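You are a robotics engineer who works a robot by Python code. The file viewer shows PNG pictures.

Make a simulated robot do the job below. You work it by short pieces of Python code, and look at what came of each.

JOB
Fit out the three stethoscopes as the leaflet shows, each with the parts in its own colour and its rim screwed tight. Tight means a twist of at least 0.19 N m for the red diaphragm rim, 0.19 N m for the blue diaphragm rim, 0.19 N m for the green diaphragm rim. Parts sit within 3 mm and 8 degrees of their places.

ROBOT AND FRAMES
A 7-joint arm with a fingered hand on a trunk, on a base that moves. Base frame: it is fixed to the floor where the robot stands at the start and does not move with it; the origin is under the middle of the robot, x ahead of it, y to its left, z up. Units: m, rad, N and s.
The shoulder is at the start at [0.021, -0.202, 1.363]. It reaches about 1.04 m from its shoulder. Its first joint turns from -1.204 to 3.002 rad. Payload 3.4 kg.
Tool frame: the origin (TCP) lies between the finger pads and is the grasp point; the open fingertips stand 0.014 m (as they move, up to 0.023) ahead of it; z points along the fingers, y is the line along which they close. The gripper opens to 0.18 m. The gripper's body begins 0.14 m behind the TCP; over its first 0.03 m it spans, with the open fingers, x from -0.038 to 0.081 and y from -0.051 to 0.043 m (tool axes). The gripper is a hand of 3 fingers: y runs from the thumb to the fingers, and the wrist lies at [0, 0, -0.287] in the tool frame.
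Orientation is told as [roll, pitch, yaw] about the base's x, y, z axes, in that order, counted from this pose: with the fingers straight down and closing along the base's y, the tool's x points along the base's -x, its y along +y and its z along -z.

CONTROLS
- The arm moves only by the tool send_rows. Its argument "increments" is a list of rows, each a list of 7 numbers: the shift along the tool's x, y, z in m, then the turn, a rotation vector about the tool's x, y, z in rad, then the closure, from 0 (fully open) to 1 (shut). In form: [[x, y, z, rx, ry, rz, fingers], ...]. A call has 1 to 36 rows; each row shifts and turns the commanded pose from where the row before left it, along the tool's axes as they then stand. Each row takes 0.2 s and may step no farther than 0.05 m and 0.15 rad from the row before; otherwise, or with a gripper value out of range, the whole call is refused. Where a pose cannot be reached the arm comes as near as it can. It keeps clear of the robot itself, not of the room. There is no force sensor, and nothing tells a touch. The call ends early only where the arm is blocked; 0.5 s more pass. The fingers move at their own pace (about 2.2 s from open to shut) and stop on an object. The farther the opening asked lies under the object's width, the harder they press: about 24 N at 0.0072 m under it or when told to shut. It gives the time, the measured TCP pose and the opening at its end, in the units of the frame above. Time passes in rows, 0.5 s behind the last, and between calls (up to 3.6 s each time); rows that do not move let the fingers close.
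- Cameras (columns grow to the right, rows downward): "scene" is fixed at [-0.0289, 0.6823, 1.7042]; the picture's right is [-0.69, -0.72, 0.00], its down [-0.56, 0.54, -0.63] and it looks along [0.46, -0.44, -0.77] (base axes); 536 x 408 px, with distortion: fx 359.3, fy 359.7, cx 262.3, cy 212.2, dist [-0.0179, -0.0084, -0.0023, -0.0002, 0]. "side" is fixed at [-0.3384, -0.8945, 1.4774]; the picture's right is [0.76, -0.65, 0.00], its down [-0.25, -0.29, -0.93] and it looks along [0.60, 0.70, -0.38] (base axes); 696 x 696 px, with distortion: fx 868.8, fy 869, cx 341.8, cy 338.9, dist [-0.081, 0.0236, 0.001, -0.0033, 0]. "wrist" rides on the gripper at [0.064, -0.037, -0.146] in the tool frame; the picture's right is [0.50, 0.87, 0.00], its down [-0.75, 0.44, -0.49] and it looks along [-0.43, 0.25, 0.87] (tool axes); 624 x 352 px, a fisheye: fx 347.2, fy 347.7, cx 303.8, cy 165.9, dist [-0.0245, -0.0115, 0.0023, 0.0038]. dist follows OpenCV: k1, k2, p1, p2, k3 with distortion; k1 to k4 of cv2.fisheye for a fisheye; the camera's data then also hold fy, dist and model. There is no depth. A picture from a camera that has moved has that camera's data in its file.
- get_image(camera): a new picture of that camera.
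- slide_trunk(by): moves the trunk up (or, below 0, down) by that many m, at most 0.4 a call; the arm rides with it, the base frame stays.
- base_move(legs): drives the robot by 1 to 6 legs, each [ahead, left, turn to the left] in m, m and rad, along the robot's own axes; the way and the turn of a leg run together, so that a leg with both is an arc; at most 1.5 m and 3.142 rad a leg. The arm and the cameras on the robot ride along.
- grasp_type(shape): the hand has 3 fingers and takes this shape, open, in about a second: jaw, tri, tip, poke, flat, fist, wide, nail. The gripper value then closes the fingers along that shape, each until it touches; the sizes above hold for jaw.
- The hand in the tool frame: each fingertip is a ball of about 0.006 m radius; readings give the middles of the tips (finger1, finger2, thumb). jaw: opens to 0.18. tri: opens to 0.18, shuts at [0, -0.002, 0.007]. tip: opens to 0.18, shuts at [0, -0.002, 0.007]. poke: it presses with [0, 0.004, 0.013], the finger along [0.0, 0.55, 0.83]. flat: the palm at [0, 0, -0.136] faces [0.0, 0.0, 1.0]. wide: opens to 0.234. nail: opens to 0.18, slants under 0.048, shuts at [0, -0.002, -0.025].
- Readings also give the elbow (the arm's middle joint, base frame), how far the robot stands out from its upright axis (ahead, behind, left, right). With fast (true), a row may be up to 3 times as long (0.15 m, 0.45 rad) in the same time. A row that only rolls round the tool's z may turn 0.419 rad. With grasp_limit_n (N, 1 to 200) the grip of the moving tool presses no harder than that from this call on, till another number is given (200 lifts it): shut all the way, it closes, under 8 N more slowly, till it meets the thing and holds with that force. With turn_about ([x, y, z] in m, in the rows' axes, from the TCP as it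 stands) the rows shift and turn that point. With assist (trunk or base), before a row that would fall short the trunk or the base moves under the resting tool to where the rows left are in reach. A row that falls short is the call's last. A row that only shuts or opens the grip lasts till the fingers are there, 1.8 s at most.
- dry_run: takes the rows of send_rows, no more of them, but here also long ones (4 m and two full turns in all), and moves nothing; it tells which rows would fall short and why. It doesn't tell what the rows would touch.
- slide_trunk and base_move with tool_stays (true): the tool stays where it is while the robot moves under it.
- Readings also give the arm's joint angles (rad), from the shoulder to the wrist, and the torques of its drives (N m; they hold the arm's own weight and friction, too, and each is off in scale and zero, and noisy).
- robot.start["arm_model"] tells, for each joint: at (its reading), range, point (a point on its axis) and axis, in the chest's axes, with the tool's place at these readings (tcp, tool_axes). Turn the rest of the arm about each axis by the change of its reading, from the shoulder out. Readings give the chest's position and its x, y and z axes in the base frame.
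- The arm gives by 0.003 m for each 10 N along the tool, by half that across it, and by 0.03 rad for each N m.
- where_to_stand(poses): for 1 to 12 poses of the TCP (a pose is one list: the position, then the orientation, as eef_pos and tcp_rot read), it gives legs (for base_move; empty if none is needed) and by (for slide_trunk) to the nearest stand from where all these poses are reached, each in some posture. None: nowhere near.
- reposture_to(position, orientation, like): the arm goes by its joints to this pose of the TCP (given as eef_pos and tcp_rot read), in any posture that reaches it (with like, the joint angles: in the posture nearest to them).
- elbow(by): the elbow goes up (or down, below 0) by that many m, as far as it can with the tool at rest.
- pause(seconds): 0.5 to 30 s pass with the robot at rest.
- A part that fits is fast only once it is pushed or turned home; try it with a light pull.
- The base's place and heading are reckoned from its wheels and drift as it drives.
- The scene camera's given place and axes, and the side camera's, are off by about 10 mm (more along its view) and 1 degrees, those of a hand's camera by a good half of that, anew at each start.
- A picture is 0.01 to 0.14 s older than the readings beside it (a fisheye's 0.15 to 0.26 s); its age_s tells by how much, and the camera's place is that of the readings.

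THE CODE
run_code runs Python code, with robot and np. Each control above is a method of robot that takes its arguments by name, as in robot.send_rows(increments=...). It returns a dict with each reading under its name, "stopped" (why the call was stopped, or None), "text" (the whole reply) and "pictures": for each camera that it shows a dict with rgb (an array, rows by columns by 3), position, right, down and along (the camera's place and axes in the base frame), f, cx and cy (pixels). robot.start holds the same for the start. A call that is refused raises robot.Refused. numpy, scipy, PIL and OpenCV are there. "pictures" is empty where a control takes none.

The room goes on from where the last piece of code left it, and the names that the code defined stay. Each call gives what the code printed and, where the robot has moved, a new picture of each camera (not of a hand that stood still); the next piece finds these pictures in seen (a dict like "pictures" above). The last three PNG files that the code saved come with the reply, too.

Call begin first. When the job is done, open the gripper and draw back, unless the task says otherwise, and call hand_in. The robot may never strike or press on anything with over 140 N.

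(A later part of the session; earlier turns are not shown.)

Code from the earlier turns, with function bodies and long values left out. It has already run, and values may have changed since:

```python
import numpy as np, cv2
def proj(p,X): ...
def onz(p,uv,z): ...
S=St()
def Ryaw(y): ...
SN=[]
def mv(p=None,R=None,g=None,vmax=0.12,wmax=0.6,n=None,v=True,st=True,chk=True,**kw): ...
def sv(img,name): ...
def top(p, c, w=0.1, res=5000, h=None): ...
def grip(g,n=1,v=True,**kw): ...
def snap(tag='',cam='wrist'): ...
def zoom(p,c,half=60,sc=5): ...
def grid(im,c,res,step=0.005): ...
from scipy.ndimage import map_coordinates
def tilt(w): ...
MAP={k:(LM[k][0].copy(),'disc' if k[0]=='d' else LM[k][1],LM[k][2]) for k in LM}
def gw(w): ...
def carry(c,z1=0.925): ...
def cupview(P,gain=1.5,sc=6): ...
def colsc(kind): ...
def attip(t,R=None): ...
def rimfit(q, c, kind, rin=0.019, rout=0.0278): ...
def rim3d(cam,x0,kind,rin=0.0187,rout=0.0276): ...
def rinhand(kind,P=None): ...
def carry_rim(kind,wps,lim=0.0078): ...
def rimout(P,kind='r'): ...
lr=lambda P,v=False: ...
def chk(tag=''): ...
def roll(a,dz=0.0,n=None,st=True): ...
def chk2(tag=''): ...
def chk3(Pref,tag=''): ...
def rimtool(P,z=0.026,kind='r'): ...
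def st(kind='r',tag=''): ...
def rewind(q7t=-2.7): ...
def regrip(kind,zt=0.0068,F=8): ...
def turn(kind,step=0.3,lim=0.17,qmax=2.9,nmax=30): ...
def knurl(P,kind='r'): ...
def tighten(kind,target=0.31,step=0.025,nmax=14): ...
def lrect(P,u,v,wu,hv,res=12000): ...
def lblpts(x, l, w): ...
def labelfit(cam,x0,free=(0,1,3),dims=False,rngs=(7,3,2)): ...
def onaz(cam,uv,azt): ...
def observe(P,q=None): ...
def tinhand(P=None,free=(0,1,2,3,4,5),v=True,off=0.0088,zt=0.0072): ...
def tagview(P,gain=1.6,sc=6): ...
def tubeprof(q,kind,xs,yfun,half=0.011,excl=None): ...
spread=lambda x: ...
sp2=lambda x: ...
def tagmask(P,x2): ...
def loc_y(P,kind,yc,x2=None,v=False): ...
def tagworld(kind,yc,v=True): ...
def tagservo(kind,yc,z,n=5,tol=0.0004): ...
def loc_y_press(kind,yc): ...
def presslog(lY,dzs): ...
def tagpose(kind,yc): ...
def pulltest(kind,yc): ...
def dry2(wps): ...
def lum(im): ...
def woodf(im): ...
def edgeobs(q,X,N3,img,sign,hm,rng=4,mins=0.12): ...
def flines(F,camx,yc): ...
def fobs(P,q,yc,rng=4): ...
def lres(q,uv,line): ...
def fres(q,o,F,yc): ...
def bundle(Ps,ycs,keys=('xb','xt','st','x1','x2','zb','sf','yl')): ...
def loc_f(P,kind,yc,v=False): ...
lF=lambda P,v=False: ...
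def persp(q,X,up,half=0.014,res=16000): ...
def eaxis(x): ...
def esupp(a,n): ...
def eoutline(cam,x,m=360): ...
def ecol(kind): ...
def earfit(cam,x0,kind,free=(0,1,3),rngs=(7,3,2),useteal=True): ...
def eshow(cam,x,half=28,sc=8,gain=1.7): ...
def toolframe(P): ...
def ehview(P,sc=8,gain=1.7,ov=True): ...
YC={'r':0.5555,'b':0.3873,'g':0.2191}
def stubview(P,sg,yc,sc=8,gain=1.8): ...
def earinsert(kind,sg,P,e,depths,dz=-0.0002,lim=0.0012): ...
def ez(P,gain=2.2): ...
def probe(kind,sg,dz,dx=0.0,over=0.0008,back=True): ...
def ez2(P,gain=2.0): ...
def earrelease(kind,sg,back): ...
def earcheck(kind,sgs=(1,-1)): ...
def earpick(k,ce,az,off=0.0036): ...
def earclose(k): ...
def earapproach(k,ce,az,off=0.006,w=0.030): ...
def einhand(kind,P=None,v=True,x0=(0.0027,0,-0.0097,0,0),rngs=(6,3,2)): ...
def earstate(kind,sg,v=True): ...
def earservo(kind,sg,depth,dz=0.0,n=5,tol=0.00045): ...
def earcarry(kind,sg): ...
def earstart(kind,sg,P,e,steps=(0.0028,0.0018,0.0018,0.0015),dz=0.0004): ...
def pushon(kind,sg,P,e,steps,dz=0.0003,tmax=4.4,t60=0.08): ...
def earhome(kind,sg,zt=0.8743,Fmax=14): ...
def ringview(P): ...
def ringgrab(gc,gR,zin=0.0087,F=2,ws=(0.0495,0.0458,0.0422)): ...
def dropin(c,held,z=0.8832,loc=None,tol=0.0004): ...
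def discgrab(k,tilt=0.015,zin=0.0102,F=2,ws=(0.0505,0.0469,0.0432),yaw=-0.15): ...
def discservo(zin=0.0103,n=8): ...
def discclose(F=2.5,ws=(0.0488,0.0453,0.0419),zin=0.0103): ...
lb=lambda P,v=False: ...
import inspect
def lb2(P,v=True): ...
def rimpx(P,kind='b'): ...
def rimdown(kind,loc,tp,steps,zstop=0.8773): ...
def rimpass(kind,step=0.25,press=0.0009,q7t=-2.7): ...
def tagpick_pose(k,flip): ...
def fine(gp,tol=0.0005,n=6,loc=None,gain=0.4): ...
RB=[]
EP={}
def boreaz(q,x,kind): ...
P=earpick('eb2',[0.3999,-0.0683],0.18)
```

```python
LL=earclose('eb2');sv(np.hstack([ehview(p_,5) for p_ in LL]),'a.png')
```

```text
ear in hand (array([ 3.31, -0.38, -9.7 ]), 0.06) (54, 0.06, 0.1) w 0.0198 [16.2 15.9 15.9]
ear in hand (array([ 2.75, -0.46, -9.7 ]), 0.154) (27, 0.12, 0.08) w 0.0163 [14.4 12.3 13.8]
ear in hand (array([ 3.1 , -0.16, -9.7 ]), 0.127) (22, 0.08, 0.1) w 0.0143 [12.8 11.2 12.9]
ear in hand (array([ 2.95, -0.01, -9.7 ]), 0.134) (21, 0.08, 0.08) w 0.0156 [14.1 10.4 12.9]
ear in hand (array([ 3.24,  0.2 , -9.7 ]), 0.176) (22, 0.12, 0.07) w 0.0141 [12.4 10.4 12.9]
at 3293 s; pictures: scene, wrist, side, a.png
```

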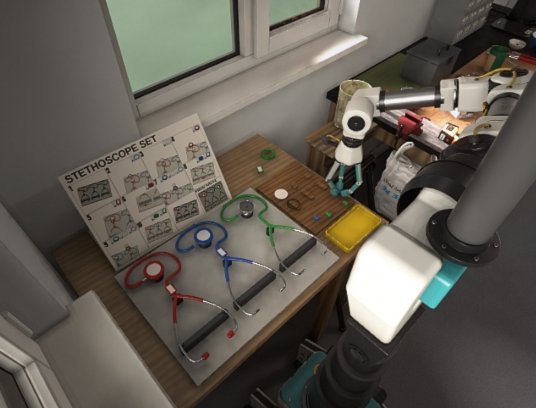

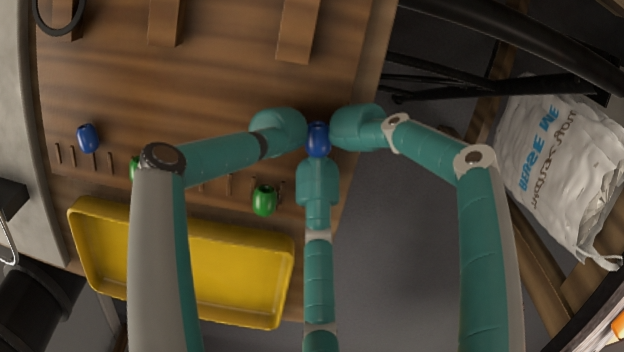

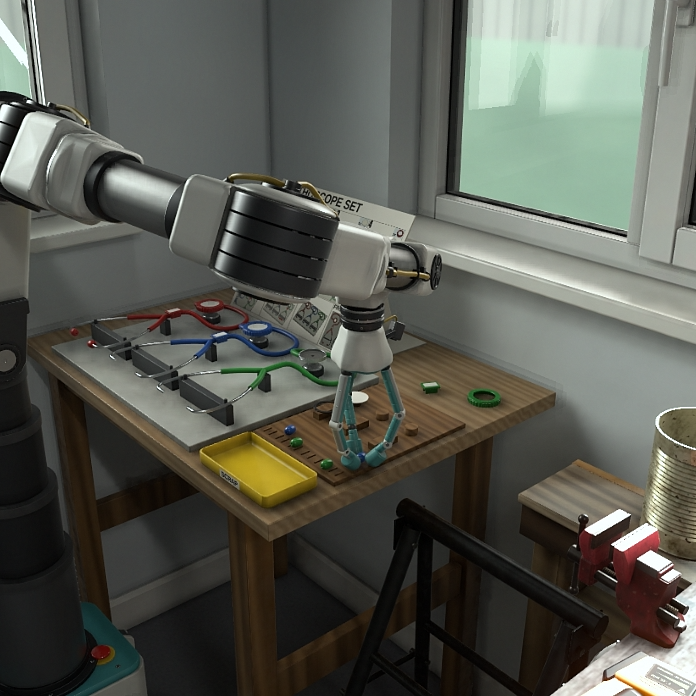

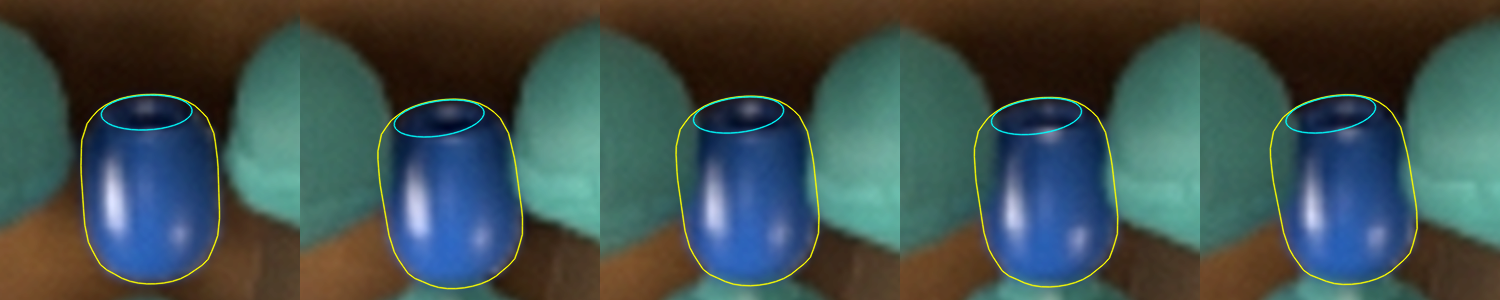

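```python
P=LL[-1];f_=P['rgb'].astype(float)+6
im=zoom(P,(318,135),30,8)[0];g_=im.astype(float)+6
a1=np.clip(im*2.2,0,255).astype(np.uint8)
a2=np.repeat(np.clip(128+150*np.log(g_[...,2]/g_[...,1]),0,255).astype(np.uint8)[...,None],3,2)
a3=np.repeat(np.clip(128+2*ecol('b')(im),0,255).astype(np.uint8)[...,None],3,2)
sv(np.hstack([a1,a2,a3]),'a.png')
```

```text
at 3293 s; pictures: a.png
```

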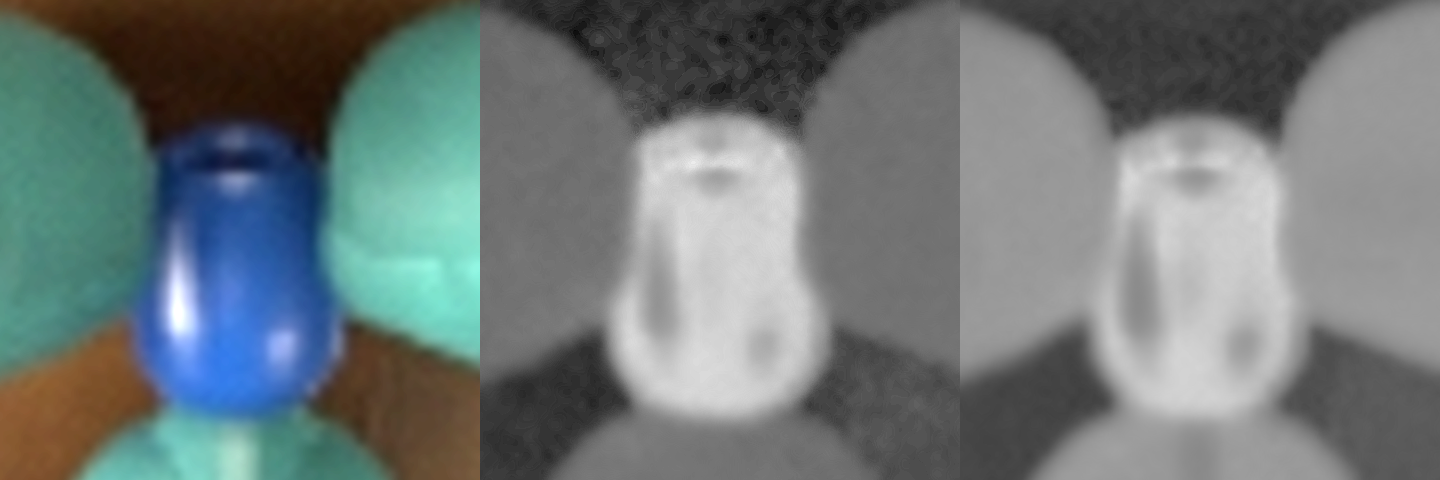

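```python
def ecol(kind):
    def fn(im):
        f=cv2.GaussianBlur(im.astype(np.float32),(0,0),0.5)+4;r,g,b=f[...,0],f[...,1],f[...,2];s=r+g+b
        return 100*{'r':(r-1.6*g)/s*1.0,'g':np.minimum(g-r,g-b)/s*1.3,'b':(b-g)/s*1.5}[kind]
    return fn
for p_ in LL: einhand('b',p_,x0=(0.003,0,-0.0097,0,0))
sv(np.hstack([ehview(p_,5) for p_ in LL]),'b.png')
```

```text
ear in hand (array([ 3.3 , -0.38, -9.7 ]), 0.05) (54, 0.11, 0.13) w 0.0198 [16.2 15.9 15.9]
ear in hand (array([ 2.76, -0.66, -9.7 ]), 0.086) (28, 0.14, 0.08) w 0.0163 [14.4 12.3 13.8]
ear in hand (array([ 3.1 , -0.14, -9.7 ]), 0.123) (22, 0.14, 0.1) w 0.0143 [12.8 11.2 12.9]
ear in hand (array([ 2.97, -0.09, -9.7 ]), 0.108) (22, 0.14, 0.05) w 0.0156 [14.1 10.4 12.9]
ear in hand (array([ 3.22,  0.02, -9.7 ]), 0.093) (20, 0.16, 0.12) w 0.0141 [12.4 10.4 12.9]
at 3293 s; pictures: b.png
```

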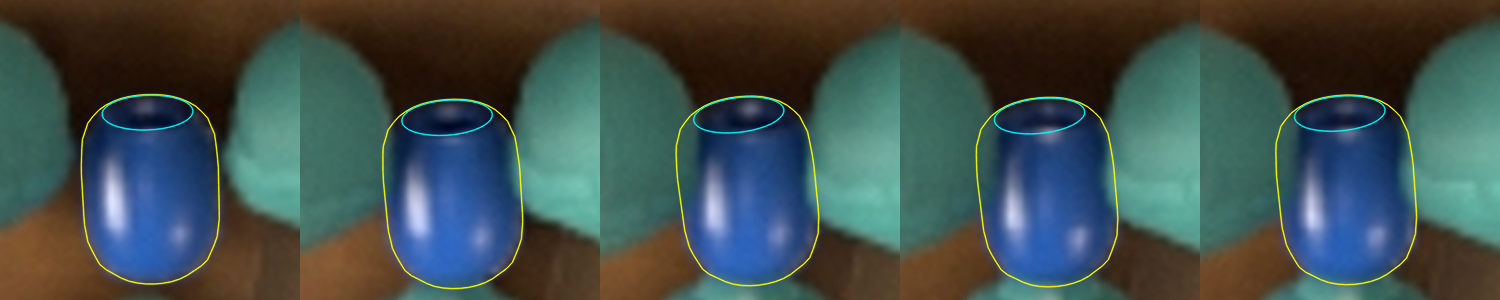

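```python
def einhand(kind,P=None,v=True,x0=(0.0027,0,-0.0097,0,0),rngs=(6,3,2),free=None):
    P=P or snap();cam,M=toolframe(P)
    if free is None: free=(0,1,3) if P['last']['gripper_width']>0.019 else (0,1)
    x,n=earfit(cam,x0,kind,free=free,rngs=rngs);P['ex']=x;P['ecam']=cam
    if v: print('ear in hand',None if x is None else (np.round(x[:3]*1000,2),round(x[3],3)),n,'w',P['last']['gripper_width'],np.round(np.hypot(*np.array(P['last']['fingertips'])[:,:2].T)*1000,1))
    return P,x
for p_ in LL[2:]: einhand('b',p_,x0=(0.003,0,-0.0097,0,0))
L0=LL[-1]
LL,P,e=earcarry('b',-1)
sv(np.hstack([ehview(p_,5) for p_ in [L0]+LL]),'a.png');sv(stubview(P,-1,YC['b']),'b.png')
```

```text
ear in hand (array([ 3.09, -0.5 , -9.7 ]), 0.0) (23, 0.1, 0.12) w 0.0143 [12.8 11.2 12.9]
ear in hand (array([ 2.97, -0.38, -9.7 ]), 0.0) (20, 0.11, 0.09) w 0.0156 [14.1 10.4 12.9]
ear in hand (array([ 3.29, -0.24, -9.7 ]), 0.0) (22, 0.13, 0.08) w 0.0141 [12.4 10.4 12.9]
ear in hand (array([ 2.93,  0.2 , -9.7 ]), 0.0) (23, -0.47, 0.1) w 0.0145 [12.4 10.4 12.9]
ear in hand (array([ 3.06, -0.77, -9.7 ]), 0.0) (21, -0.4, 0.15) w 0.0151 [12.2 10.3 12.9]
 tcp [0.2635 0.3666 0.8892] hand [ 2.9 -0.5] 0.0 | bore dx,depth,dz [ 0.87 -3.71 14.05] w 0.0137 tq [16.69, -1.29, 8.26, 2.81, 0.68, 0.09, 0.02]
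 tcp [0.2627 0.3667 0.8763] hand [ 3.  -0.6] 0.0 | bore dx,depth,dz [-0.04 -3.65  1.23] w 0.0143 tq [17.02, -1.91, 8.42, 2.99, 0.63, 0.08, 0.03]
 tcp [0.2629 0.3666 0.8756] hand [ 2.9 -0.4] 0.0 | bore dx,depth,dz [ 0.42 -3.69  0.44] w 0.0144 tq [16.78, -1.72, 8.25, 3.09, 0.7, 0.12, 0.01]
at 3321 s; pictures: scene, wrist, side, a.png, b.png
```

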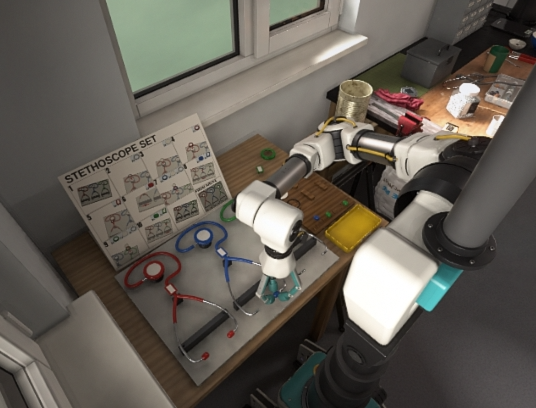

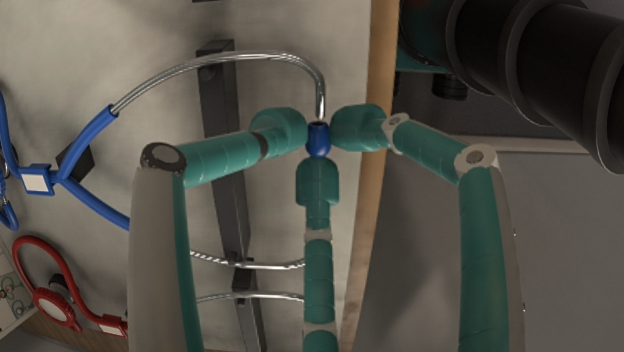

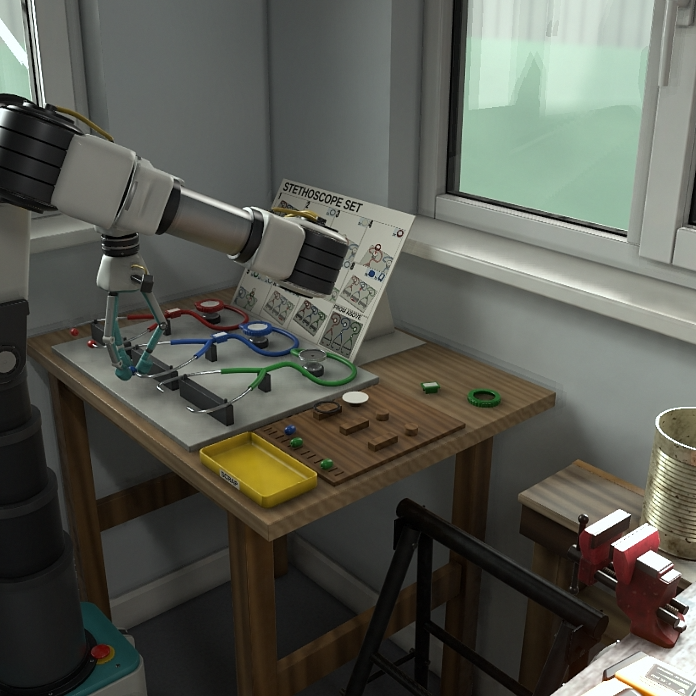

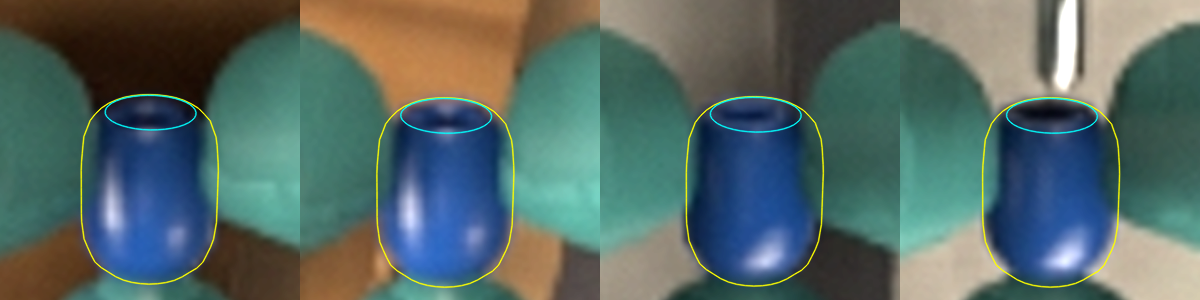

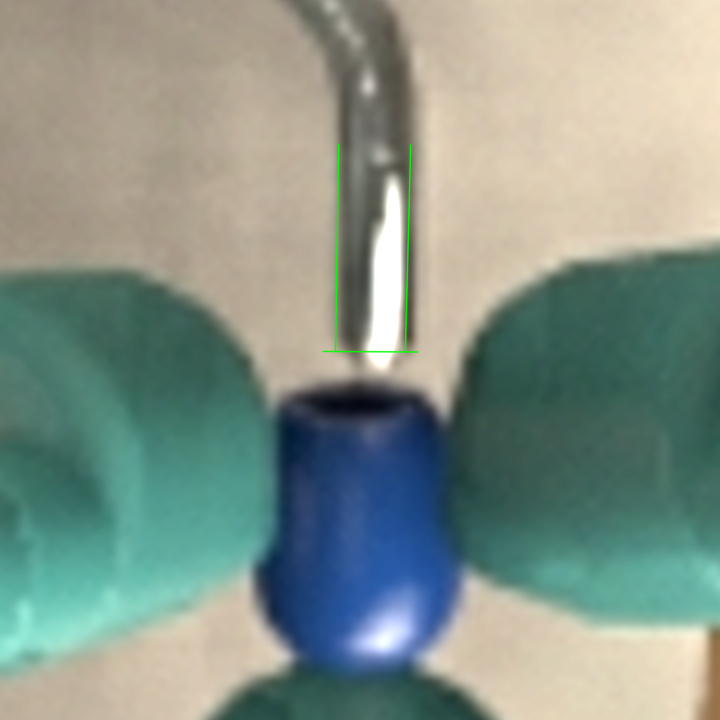

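```python
XB=-0.0004
for n in ['earstate','pushon']:
    src=inspect.getsource(globals()[n])
    if 'XB' not in src: globals()['_src_'+n]=src.replace('-XS,','-XS-XB,');exec(globals()['_src_'+n],globals())
P,e=earservo('b',-1,-0.0032,0.0002,n=3,tol=0.0004);P0=P
LL,P,e=earstart('b',-1,P,e,steps=(0.002,0.0018,0.0018,0.0012),dz=0.0003)
sv(np.hstack([stubview(p_,-1,YC['b'],4) for p_ in [P0]+LL]),'a.png')
```

```text
tcp [0.2629 0.3666 0.8756] hand [ 2.9 -0.4] 0.0 | bore dx,depth,dz [ 0.81 -3.72  0.45] w 0.0144 tq [16.78, -1.72, 8.25, 3.09, 0.7, 0.12, 0.01]
 tcp [0.2624 0.3672 0.8748] hand [ 3.2 -0.4] 0.0 | bore dx,depth,dz [ 0.26 -3.96 -0.31] w 0.0138 tq [16.75, -1.18, 8.2, 2.88, 0.7, 0.06, 0.02]
 tcp [0.2622 0.3659 0.8752] hand [ 3.2 -0.4] 0.0 | bore dx,depth,dz [ 0.1  -2.72  0.1 ] w 0.0137 tq [16.65, -1.84, 8.28, 3.29, 0.7, 0.12, 0.01]
 tcp [0.2613 0.3632 0.8764] hand [ 3.  -0.5] 0.0 | bore dx,depth,dz [-0.83 -0.19  1.23] w 0.0137 tq [16.65, -1.97, 8.03, 3.18, 0.67, 0.09, 0.01]
 tcp [0.2631 0.3631 0.8759] hand [ 3.4 -0.2] 0.0 | bore dx,depth,dz [1.23 0.29 0.87] w 0.0123 tq [16.93, -0.36, 7.56, 3.14, 0.75, 0.54, 0.01]
 tcp [0.2619 0.3612 0.8749] hand [ 2.6 -0.1] 0.0 | bore dx,depth,dz [ 0.11  1.45 -0.2 ] w 0.0153 tq [16.38, -0.07, 6.91, 3.35, 1.13, 1.04, 0.03]
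 tcp [0.2618 0.3606 0.8752] hand [2.7 0.1] 0.0 | bore dx,depth,dz [0.24 2.13 0.07] w 0.0143 tq [16.09, 0.09, 6.68, 3.53, 1.35, 1.27, 0.06]
at 3339 s; pictures: scene, wrist, side, a.png
```

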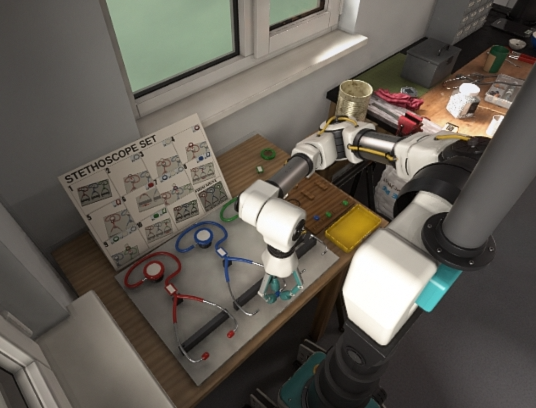

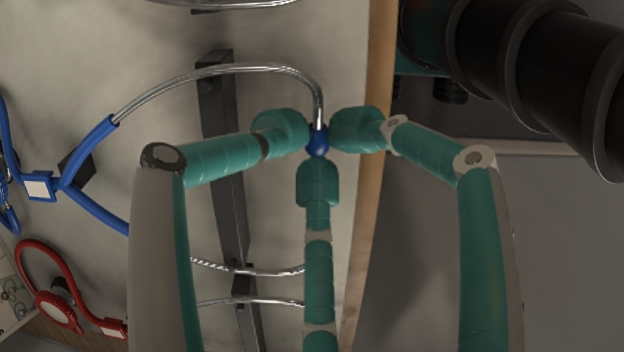

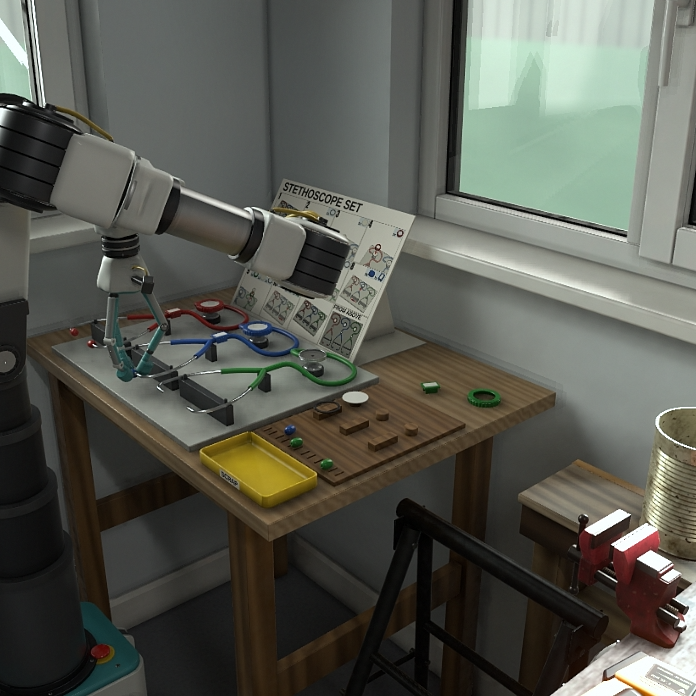

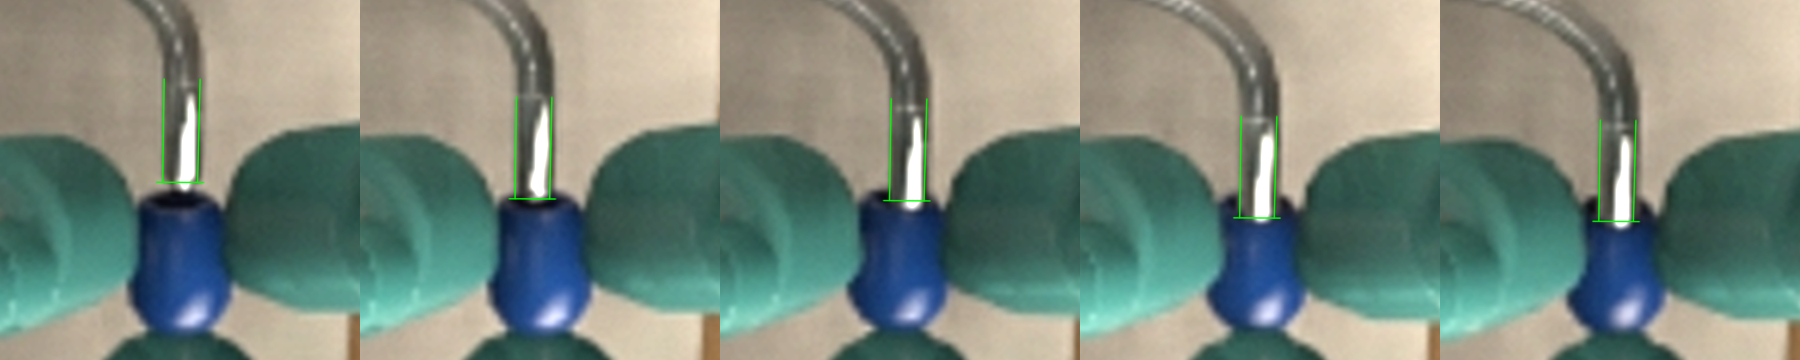

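```python
def ez3(P,sc=9,gain=2.2,hw=22): return np.clip(zoom(P,(318,132),hw,sc)[0]*gain,0,255).astype(np.uint8)
red=[p_ for p_ in SN if 'e' in p_ and p_['e'] is not None and abs(p_['tcp'][0][1]-0.5555)<0.04]
print([(i,np.round(p_['e']*1000,1).tolist(),p_['last']['joint torques'][5]) for i,p_ in enumerate(red)])
sv(np.hstack([ez3(p_) for p_ in [P0]+LL]),'a.png')
```

```text
[(0, [0.2, -11.7, 13.7], 0.02), (1, [0.1, -5.1, 1.4], 0.05), (2, [-0.2, -4.2, 0.2], 0.08), (3, [-0.1, -4.2, 0.2], 0.04), (4, [-0.3, -4.1, 0.2], 0.1), (5, [-0.1, -4.1, 0.2], 0.07), (6, [0.2, -2.2, 0.0], 0.07), (7, [0.1, -0.9, 0.5], 0.02), (8, [0.1, -1.1, 0.3], -0.06), (9, [0.3, -1.4, 0.3], -0.08), (10, [-0.1, -1.3, 0.3], -0.11), (11, [-0.5, -2.4, 0.0], 0.07), (12, [-0.5, -2.4, 0.0], 0.07), (13, [-0.8, -3.1, -0.8], 0.09), (14, [0.1, -3.1, -0.5], 0.1), (15, [-0.2, -1.7, -0.8], 0.08), (16, [-0.2, -0.8, -0.3], -0.13), (17, [-0.2, -1.7, -0.3], 0.07), (18, [0.4, -2.5, -1.0], 0.07), (19, [0.0, -3.7, -2.2], 0.07), (20, [-0.2, -2.5, -1.7], 0.05), (21, [0.1, -0.0, -1.2], -0.08), (22, [-0.1, 0.5, -1.5], -0.51), (23, [-0.4, 0.7, -1.2], -0.62), (24, [-0.5, 1.2, -0.6], -0.74), (25, [-0.3, 1.0, -0.5], -0.29), (26, [-0.3, 0.9, -0.5], -0.28), (27, [-0.4, 1.1, -0.2], -0.24), (28, [-0.4, 1.1, 0.3], -0.26), (29, [0.1, 1.6, 0.5], -0.51), (30, [-0.3, 1.6, 0.8], -0.72), (31, [-0.3, 2.5, 0.9], -0.73), (32, [0.1, 2.8, 0.5], -0.8), (33, [0.3, 2.3, 0.6], -1.08), (34, [1.0, 3.1, 0.4], -1.65), (35, [-0.2, 3.3, 0.3], -2.0), (36, [-0.5, 4.3, -0.1], -2.22), (37, [-1.0, 4.4, 0.0], -1.48), (38, [-0.3, 4.3, 0.1], -0.88), (39, [-0.5, 4.8, -0.0], -0.08), (40, [-0.1, 5.1, -0.2], -1.68), (41, [-0.2, 7.3, 0.4], -1.88), (42, [-0.1, 9.0, -0.1], -1.88), (43, [-0.0, 10.0, -0.2], -2.6), (44, [0.2, 9.8, -0.2], -3.31), (45, [0.1, 8.4, -0.2], -4.1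), (46, [0.5, -4.3, 12.5], 0.14), (47, [-0.7, -4.6, 1.2], 0.13), (48, [0.2, -4.0, 0.6], 0.09), (49, [0.0, -4.2, -0.6], 0.06), (50, [0.0, -3.7, 0.4], 0.13), (51, [-0.1, -1.0, 0.7], 0.1), (52, [-0.0, 0.3, 0.2], 0.47), (53, [0.2, 1.2, 0.1], 0.77), (54, [0.2, 2.6, 0.9], 0.96), (55, [-0.2, 5.1, 1.6], 1.59), (56, [-0.3, 4.7, 1.4], 2.37), (57, [-0.3, 9.7, 2.1], 2.04)]
at 3339 s; pictures: a.png
```

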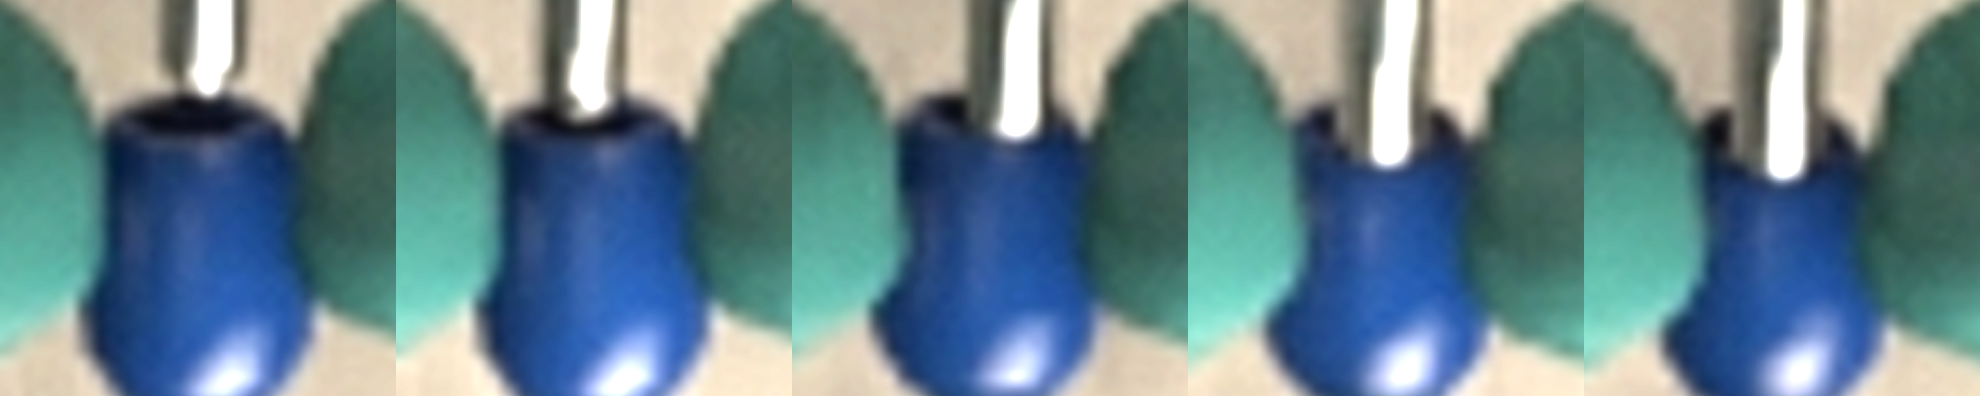

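```python
A=np.hstack([ez3(red[i],6,2.2,26) for i in (50,51,52,53,54,55)])
B=np.hstack([ez3(p_,6,2.2,26) for p_ in [P0]+LL+[LL[-1]]])
C=np.hstack([ez3(red[i],6,2.2,26) for i in (20,22,28,31,36,41)])
sv(np.vstack([A,B,C]),'a.png')
for p_ in [red[i] for i in (50,51,52,53,54,55)]+[P0]+LL: print(np.round(p_['tcp'][0],4),np.round(p_['cmd'][0],4),p_['last']['joint torques'],p_['last']['fingertips'])
```

```text
[0.2619 0.5348 0.8755] [0.262  0.5361 0.8813] [17.25, -4.8, 9.8, 2.77, 0.69, 0.13, 0.01] [[0.0113, 0.0055, 0.0065], [-0.01, 0.0052, 0.0057], [-0.0004, -0.0124, 0.0066]]
[0.2618 0.5323 0.8758] [0.262  0.5333 0.8813] [16.99, -4.44, 9.39, 2.77, 0.7, 0.1, 0.03] [[0.011, 0.0068, 0.0063], [-0.01, 0.0052, 0.0057], [-0.0004, -0.0124, 0.0066]]
[0.262  0.531  0.8753] [0.262  0.5315 0.8811] [16.91, -4.4, 8.53, 2.8, 0.85, 0.47, 0.02] [[0.011, 0.0065, 0.0074], [-0.0097, 0.0056, 0.0056], [-0.0004, -0.0124, 0.0066]]
[0.2624 0.5298 0.8753] [0.262  0.5297 0.8813] [17.19, -3.58, 8.41, 2.31, 0.68, 0.77, 0.07] [[0.011, 0.0065, 0.0074], [-0.0108, 0.006, 0.0062], [0.0005, -0.0126, 0.0067]]
[0.2624 0.528  0.876 ] [0.2619 0.5282 0.8814] [17.39, -3.66, 8.75, 2.73, 0.77, 0.96, 0.01] [[0.011, 0.0065, 0.0074], [-0.0106, 0.0056, 0.0055], [0.0005, -0.0126, 0.0067]]
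[0.2622 0.5264 0.8767] [0.2618 0.5252 0.8812] [16.65, -2.49, 7.21, 2.65, 0.87, 1.59, 0.01] [[0.0095, 0.0061, 0.0059], [-0.0092, 0.0037, 0.0062], [0.0001, -0.0123, 0.0067]]
[0.2622 0.3659 0.8752] [0.2606 0.3683 0.8798] [16.65, -1.84, 8.28, 3.29, 0.7, 0.12, 0.01] [[0.0108, 0.0061, 0.0076], [-0.0089, 0.0051, 0.0073], [0.0006, -0.0129, 0.0073]]
[0.2613 0.3632 0.8764] [0.2605 0.3663 0.8799] [16.65, -1.97, 8.03, 3.18, 0.67, 0.09, 0.01] [[0.0108, 0.0061, 0.0076], [-0.0089, 0.0051, 0.0073], [0.0006, -0.0129, 0.0073]]
[0.2631 0.3631 0.8759] [0.261  0.3645 0.8795] [16.93, -0.36, 7.56, 3.14, 0.75, 0.54, 0.01] [[0.0113, 0.0072, 0.0061], [-0.0086, 0.0061, 0.0075], [-0.0004, -0.0114, 0.0075]]
[0.2619 0.3612 0.8749] [0.2603 0.3627 0.8792] [16.38, -0.07, 6.91, 3.35, 1.13, 1.04, 0.03] [[0.0093, 0.006, 0.0057], [-0.0095, 0.0066, 0.0061], [-0.0004, -0.0114, 0.0075]]
[0.2618 0.3606 0.8752] [0.2603 0.3615 0.8795] [16.09, 0.09, 6.68, 3.53, 1.35, 1.27, 0.06] [[0.0093, 0.006, 0.0057], [-0.0098, 0.0055, 0.0065], [-0.0004, -0.0114, 0.0075]]
at 3339 s; pictures: a.png
```

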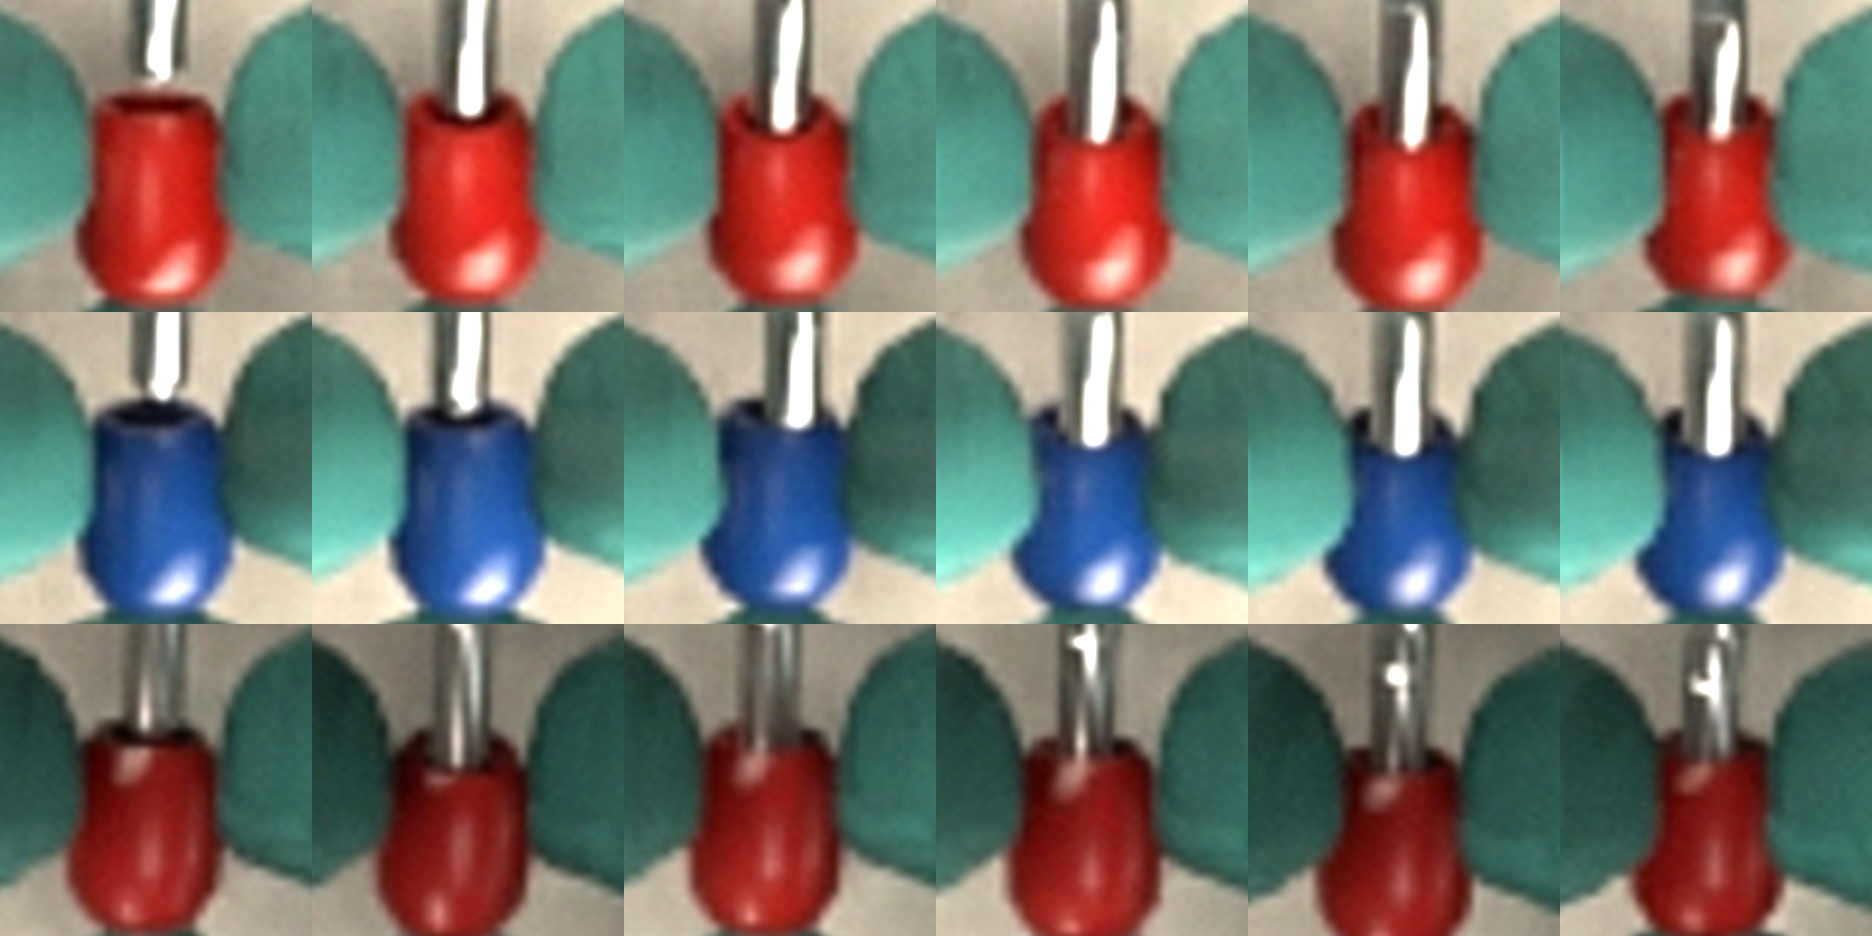

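```python
grip(S.g,1,grasp_limit_n=22)
LL,P,e=pushon('b',-1,P,e,[0.003,0.003,0.003,0.002],dz=0.0)
sv(np.hstack([ez3(p_,6,2.2,26) for p_ in LL]),'a.png')
```

```text
g 0.9299999999999999 w 0.0109 [[0.0068, 0.0027, 0.0048], [-0.004, 0.0027, 0.005], [-0.0001, -0.0081, 0.0053]]
no fit
at 3344 s; pictures: scene, wrist, side, a.png
```

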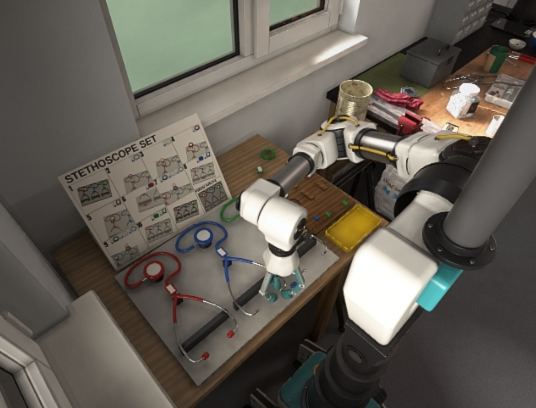

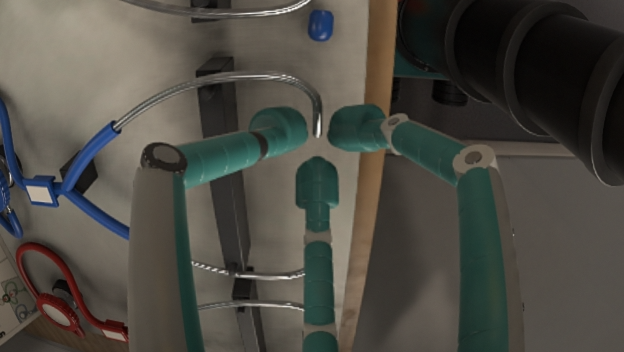

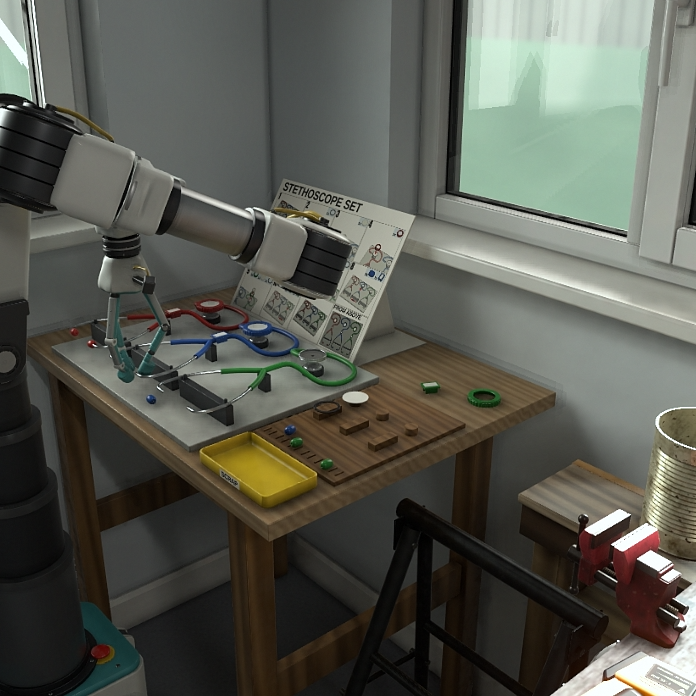

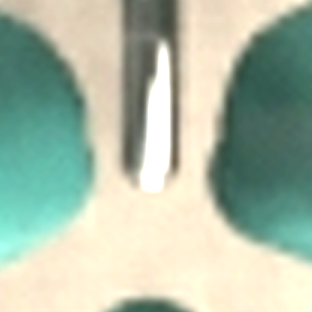

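```python
Pa=snap();grip(gw(0.03),2,v=False,grasp_limit_n=3);mv(S.p+[0,0.004,0],vmax=0.02,v=False);mv(S.p+[0,0,0.035],vmax=0.04,v=False);grip(gw(0.09),2,v=False)
loc_f(Pa,'b',YC['b']);print(onz(Pa['q'],np.array([[321,25.]]),0.8365))
Pb=snap();S.r=robot.pause(seconds=3);Pc=snap()
for p_ in (Pb,Pc): loc_f(p_,'b',YC['b'])
for p_ in red[28:46]: print(np.round(p_['e']*1000,1),np.round(p_['ex'][:2]*1000,1),p_['last']['joint torques'][4:6],np.round(np.hypot(*np.array(p_['last']['fingertips'])[:,:2].T)*1000,1),p_['last']['gripper_width'],round(p_['cmd'][0][1],4),round(p_['tcp'][0][1],4))
print(tilt(0.0126))
```

```text
[[0.2594 0.2977 0.8365]]
[-0.4  1.1  0.3] [2.2 1. ] [0.42, -0.26] [12.5 10.7 13.7] 0.0166 0.5851 0.5817
[0.1 1.6 0.5] [1.9 0.6] [0.65, -0.51] [12.5 10.7 13.7] 0.0166 0.5861 0.5825
[-0.3  1.6  0.8] [1.3 0.2] [0.28, -0.72] [12.9 11.  12.8] 0.0156 0.5871 0.5831
[-0.3  2.5  0.9] [1.1 0.3] [0.37, -0.73] [12.4 11.8 12.6] 0.0161 0.5881 0.5842
[0.1 2.8 0.5] [0.5 0.8] [0.38, -0.8] [12.4 12.4 13.5] 0.0162 0.5891 0.5851
[0.3 2.3 0.6] [0.9 0.5] [0.26, -1.08] [11.8 10.4 12.5] 0.016 0.5891 0.5842
[1.  3.1 0.4] [0.8 0.3] [0.08, -1.65] [11.8 10.4 12.5] 0.016 0.5904 0.5851
[-0.2  3.3  0.3] [0.3 0.3] [-0.1, -2.0] [11.8 10.6 12.6] 0.0155 0.5917 0.5858
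[-0.5  4.3 -0.1] [0.3 0.4] [-0.19, -2.22] [11.7 11.6 12.6] 0.0161 0.593 0.5869
[-1.   4.4  0. ] [0.9 0.6] [0.12, -1.48] [10.9 11.6 12.6] 0.0161 0.5912 0.5863
[-0.3  4.3  0.1] [2.3 0.7] [0.39, -0.88] [12.1 10.4 13.2] 0.015 0.5894 0.5848
[-0.5  4.8 -0. ] [2.6 0.4] [0.8, -0.08] [12.7  9.9 12.3] 0.016 0.5876 0.585
[-0.1  5.1 -0.2] [2.1 0.2] [0.0, -1.68] [11.2  9.9 11.3] 0.0158 0.5916 0.5858
[-0.2  7.3  0.4] [1.8 0.5] [-0.38, -1.88] [11.2  9.9 11.3] 0.0158 0.5946 0.5882
[-0.1  9.  -0.1] [1.3 0.6] [-0.69, -1.88] [11.2  9.9 11.3] 0.0158 0.5966 0.5905
[-0.  10.  -0.2] [1.1 0.4] [-0.48, -2.6] [12.1  9.9 11.3] 0.0154 0.5986 0.5917
[ 0.2  9.8 -0.2] [0.1 0.4] [-0.74, -3.31] [10.8 11.6 11.3] 0.0154 0.6006 0.5926
[ 0.1  8.4 -0.2] [-0.9  0.1] [-0.61, -4.1] [11.  11.7 11.3] 0.0156 0.6026 0.5922
0.5754771830196476
at 3356 s; pictures: scene, wrist, side
```

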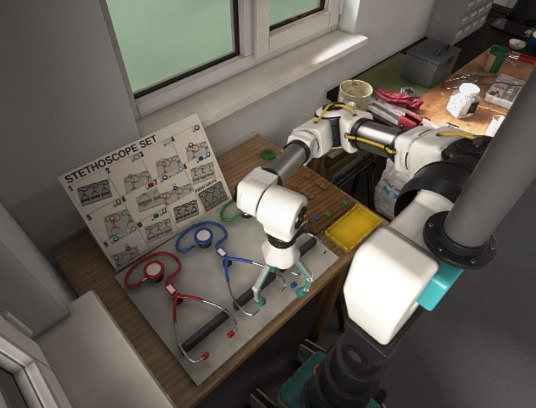

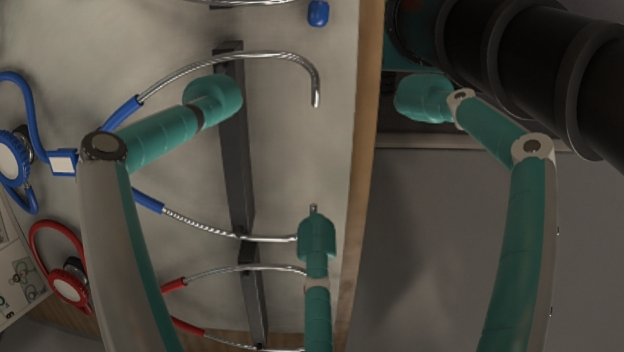

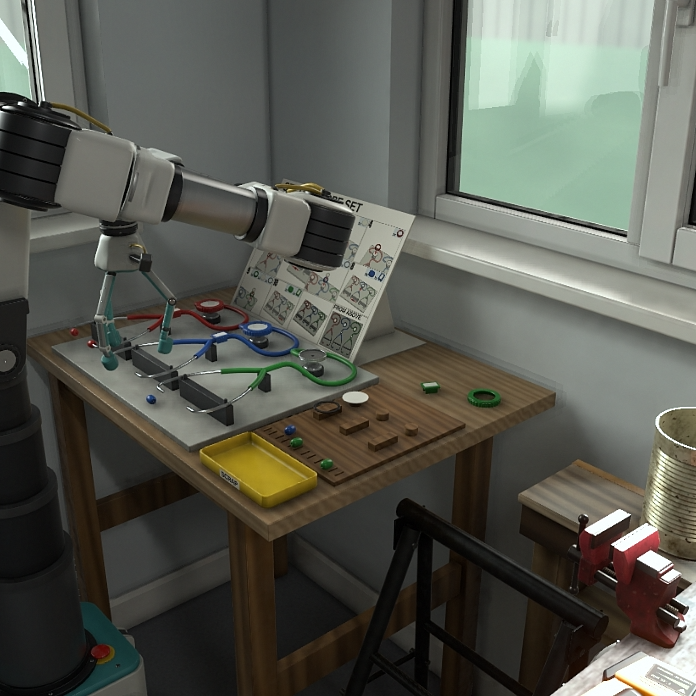

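```python
et=np.array([0.2594,0.2977,0.8365]);FB=[]
for yaw in [1.047,2.618,4.189]:
    mv([et[0],et[1],0.905],Ryaw(yaw),g=gw(0.09),v=False);P=snap('fallen');loc_f(P,'b',YC['b'],True);FB.append(P)
    x,n=earfit(P['q'],np.r_[et,np.pi/2],'b',rngs=(9,4,2));print(x,n);P['fx']=x
sv(np.hstack([eshow(p_['q'],p_['fx'],26,10) for p_ in FB]),'a.png')
cc=np.array([0.275,0.30,0.8654]);sv(np.hstack([grid(top(p_['q'],cc,0.13,5000)*1.5,cc,5000,0.01) for p_ in FB]),'b.png')
```

```text
loc_f {'board': 43, 'table': 65, 'b1': 63, 'b2': 35} [] d-d0 [ 0.  -0.  -1.8  0.5  0.9  0.1]
[0.2598 0.2979 0.8365 1.5125 0.    ] (58, -0.89, 0.18)
  loc_f {'board': 29, 'table': 25, 'b1': 67, 'b2': 67} [] d-d0 [ 1.  -0.   1.2  0.4 -0.2  0.3]
[0.2597 0.2974 0.8365 1.5189 0.    ] (64, -0.71, 0.13)
  loc_f {'board': 29, 'table': 3, 'b1': 18, 'b2': 20} [15] d-d0 [-0.  -0.9 -1.2 -0.   0.6  0.4]
[0.2599 0.2967 0.8365 1.5176 0.    ] (64, -0.77, 0.12)
at 3373 s; pictures: scene, wrist, side, a.png, b.png
```

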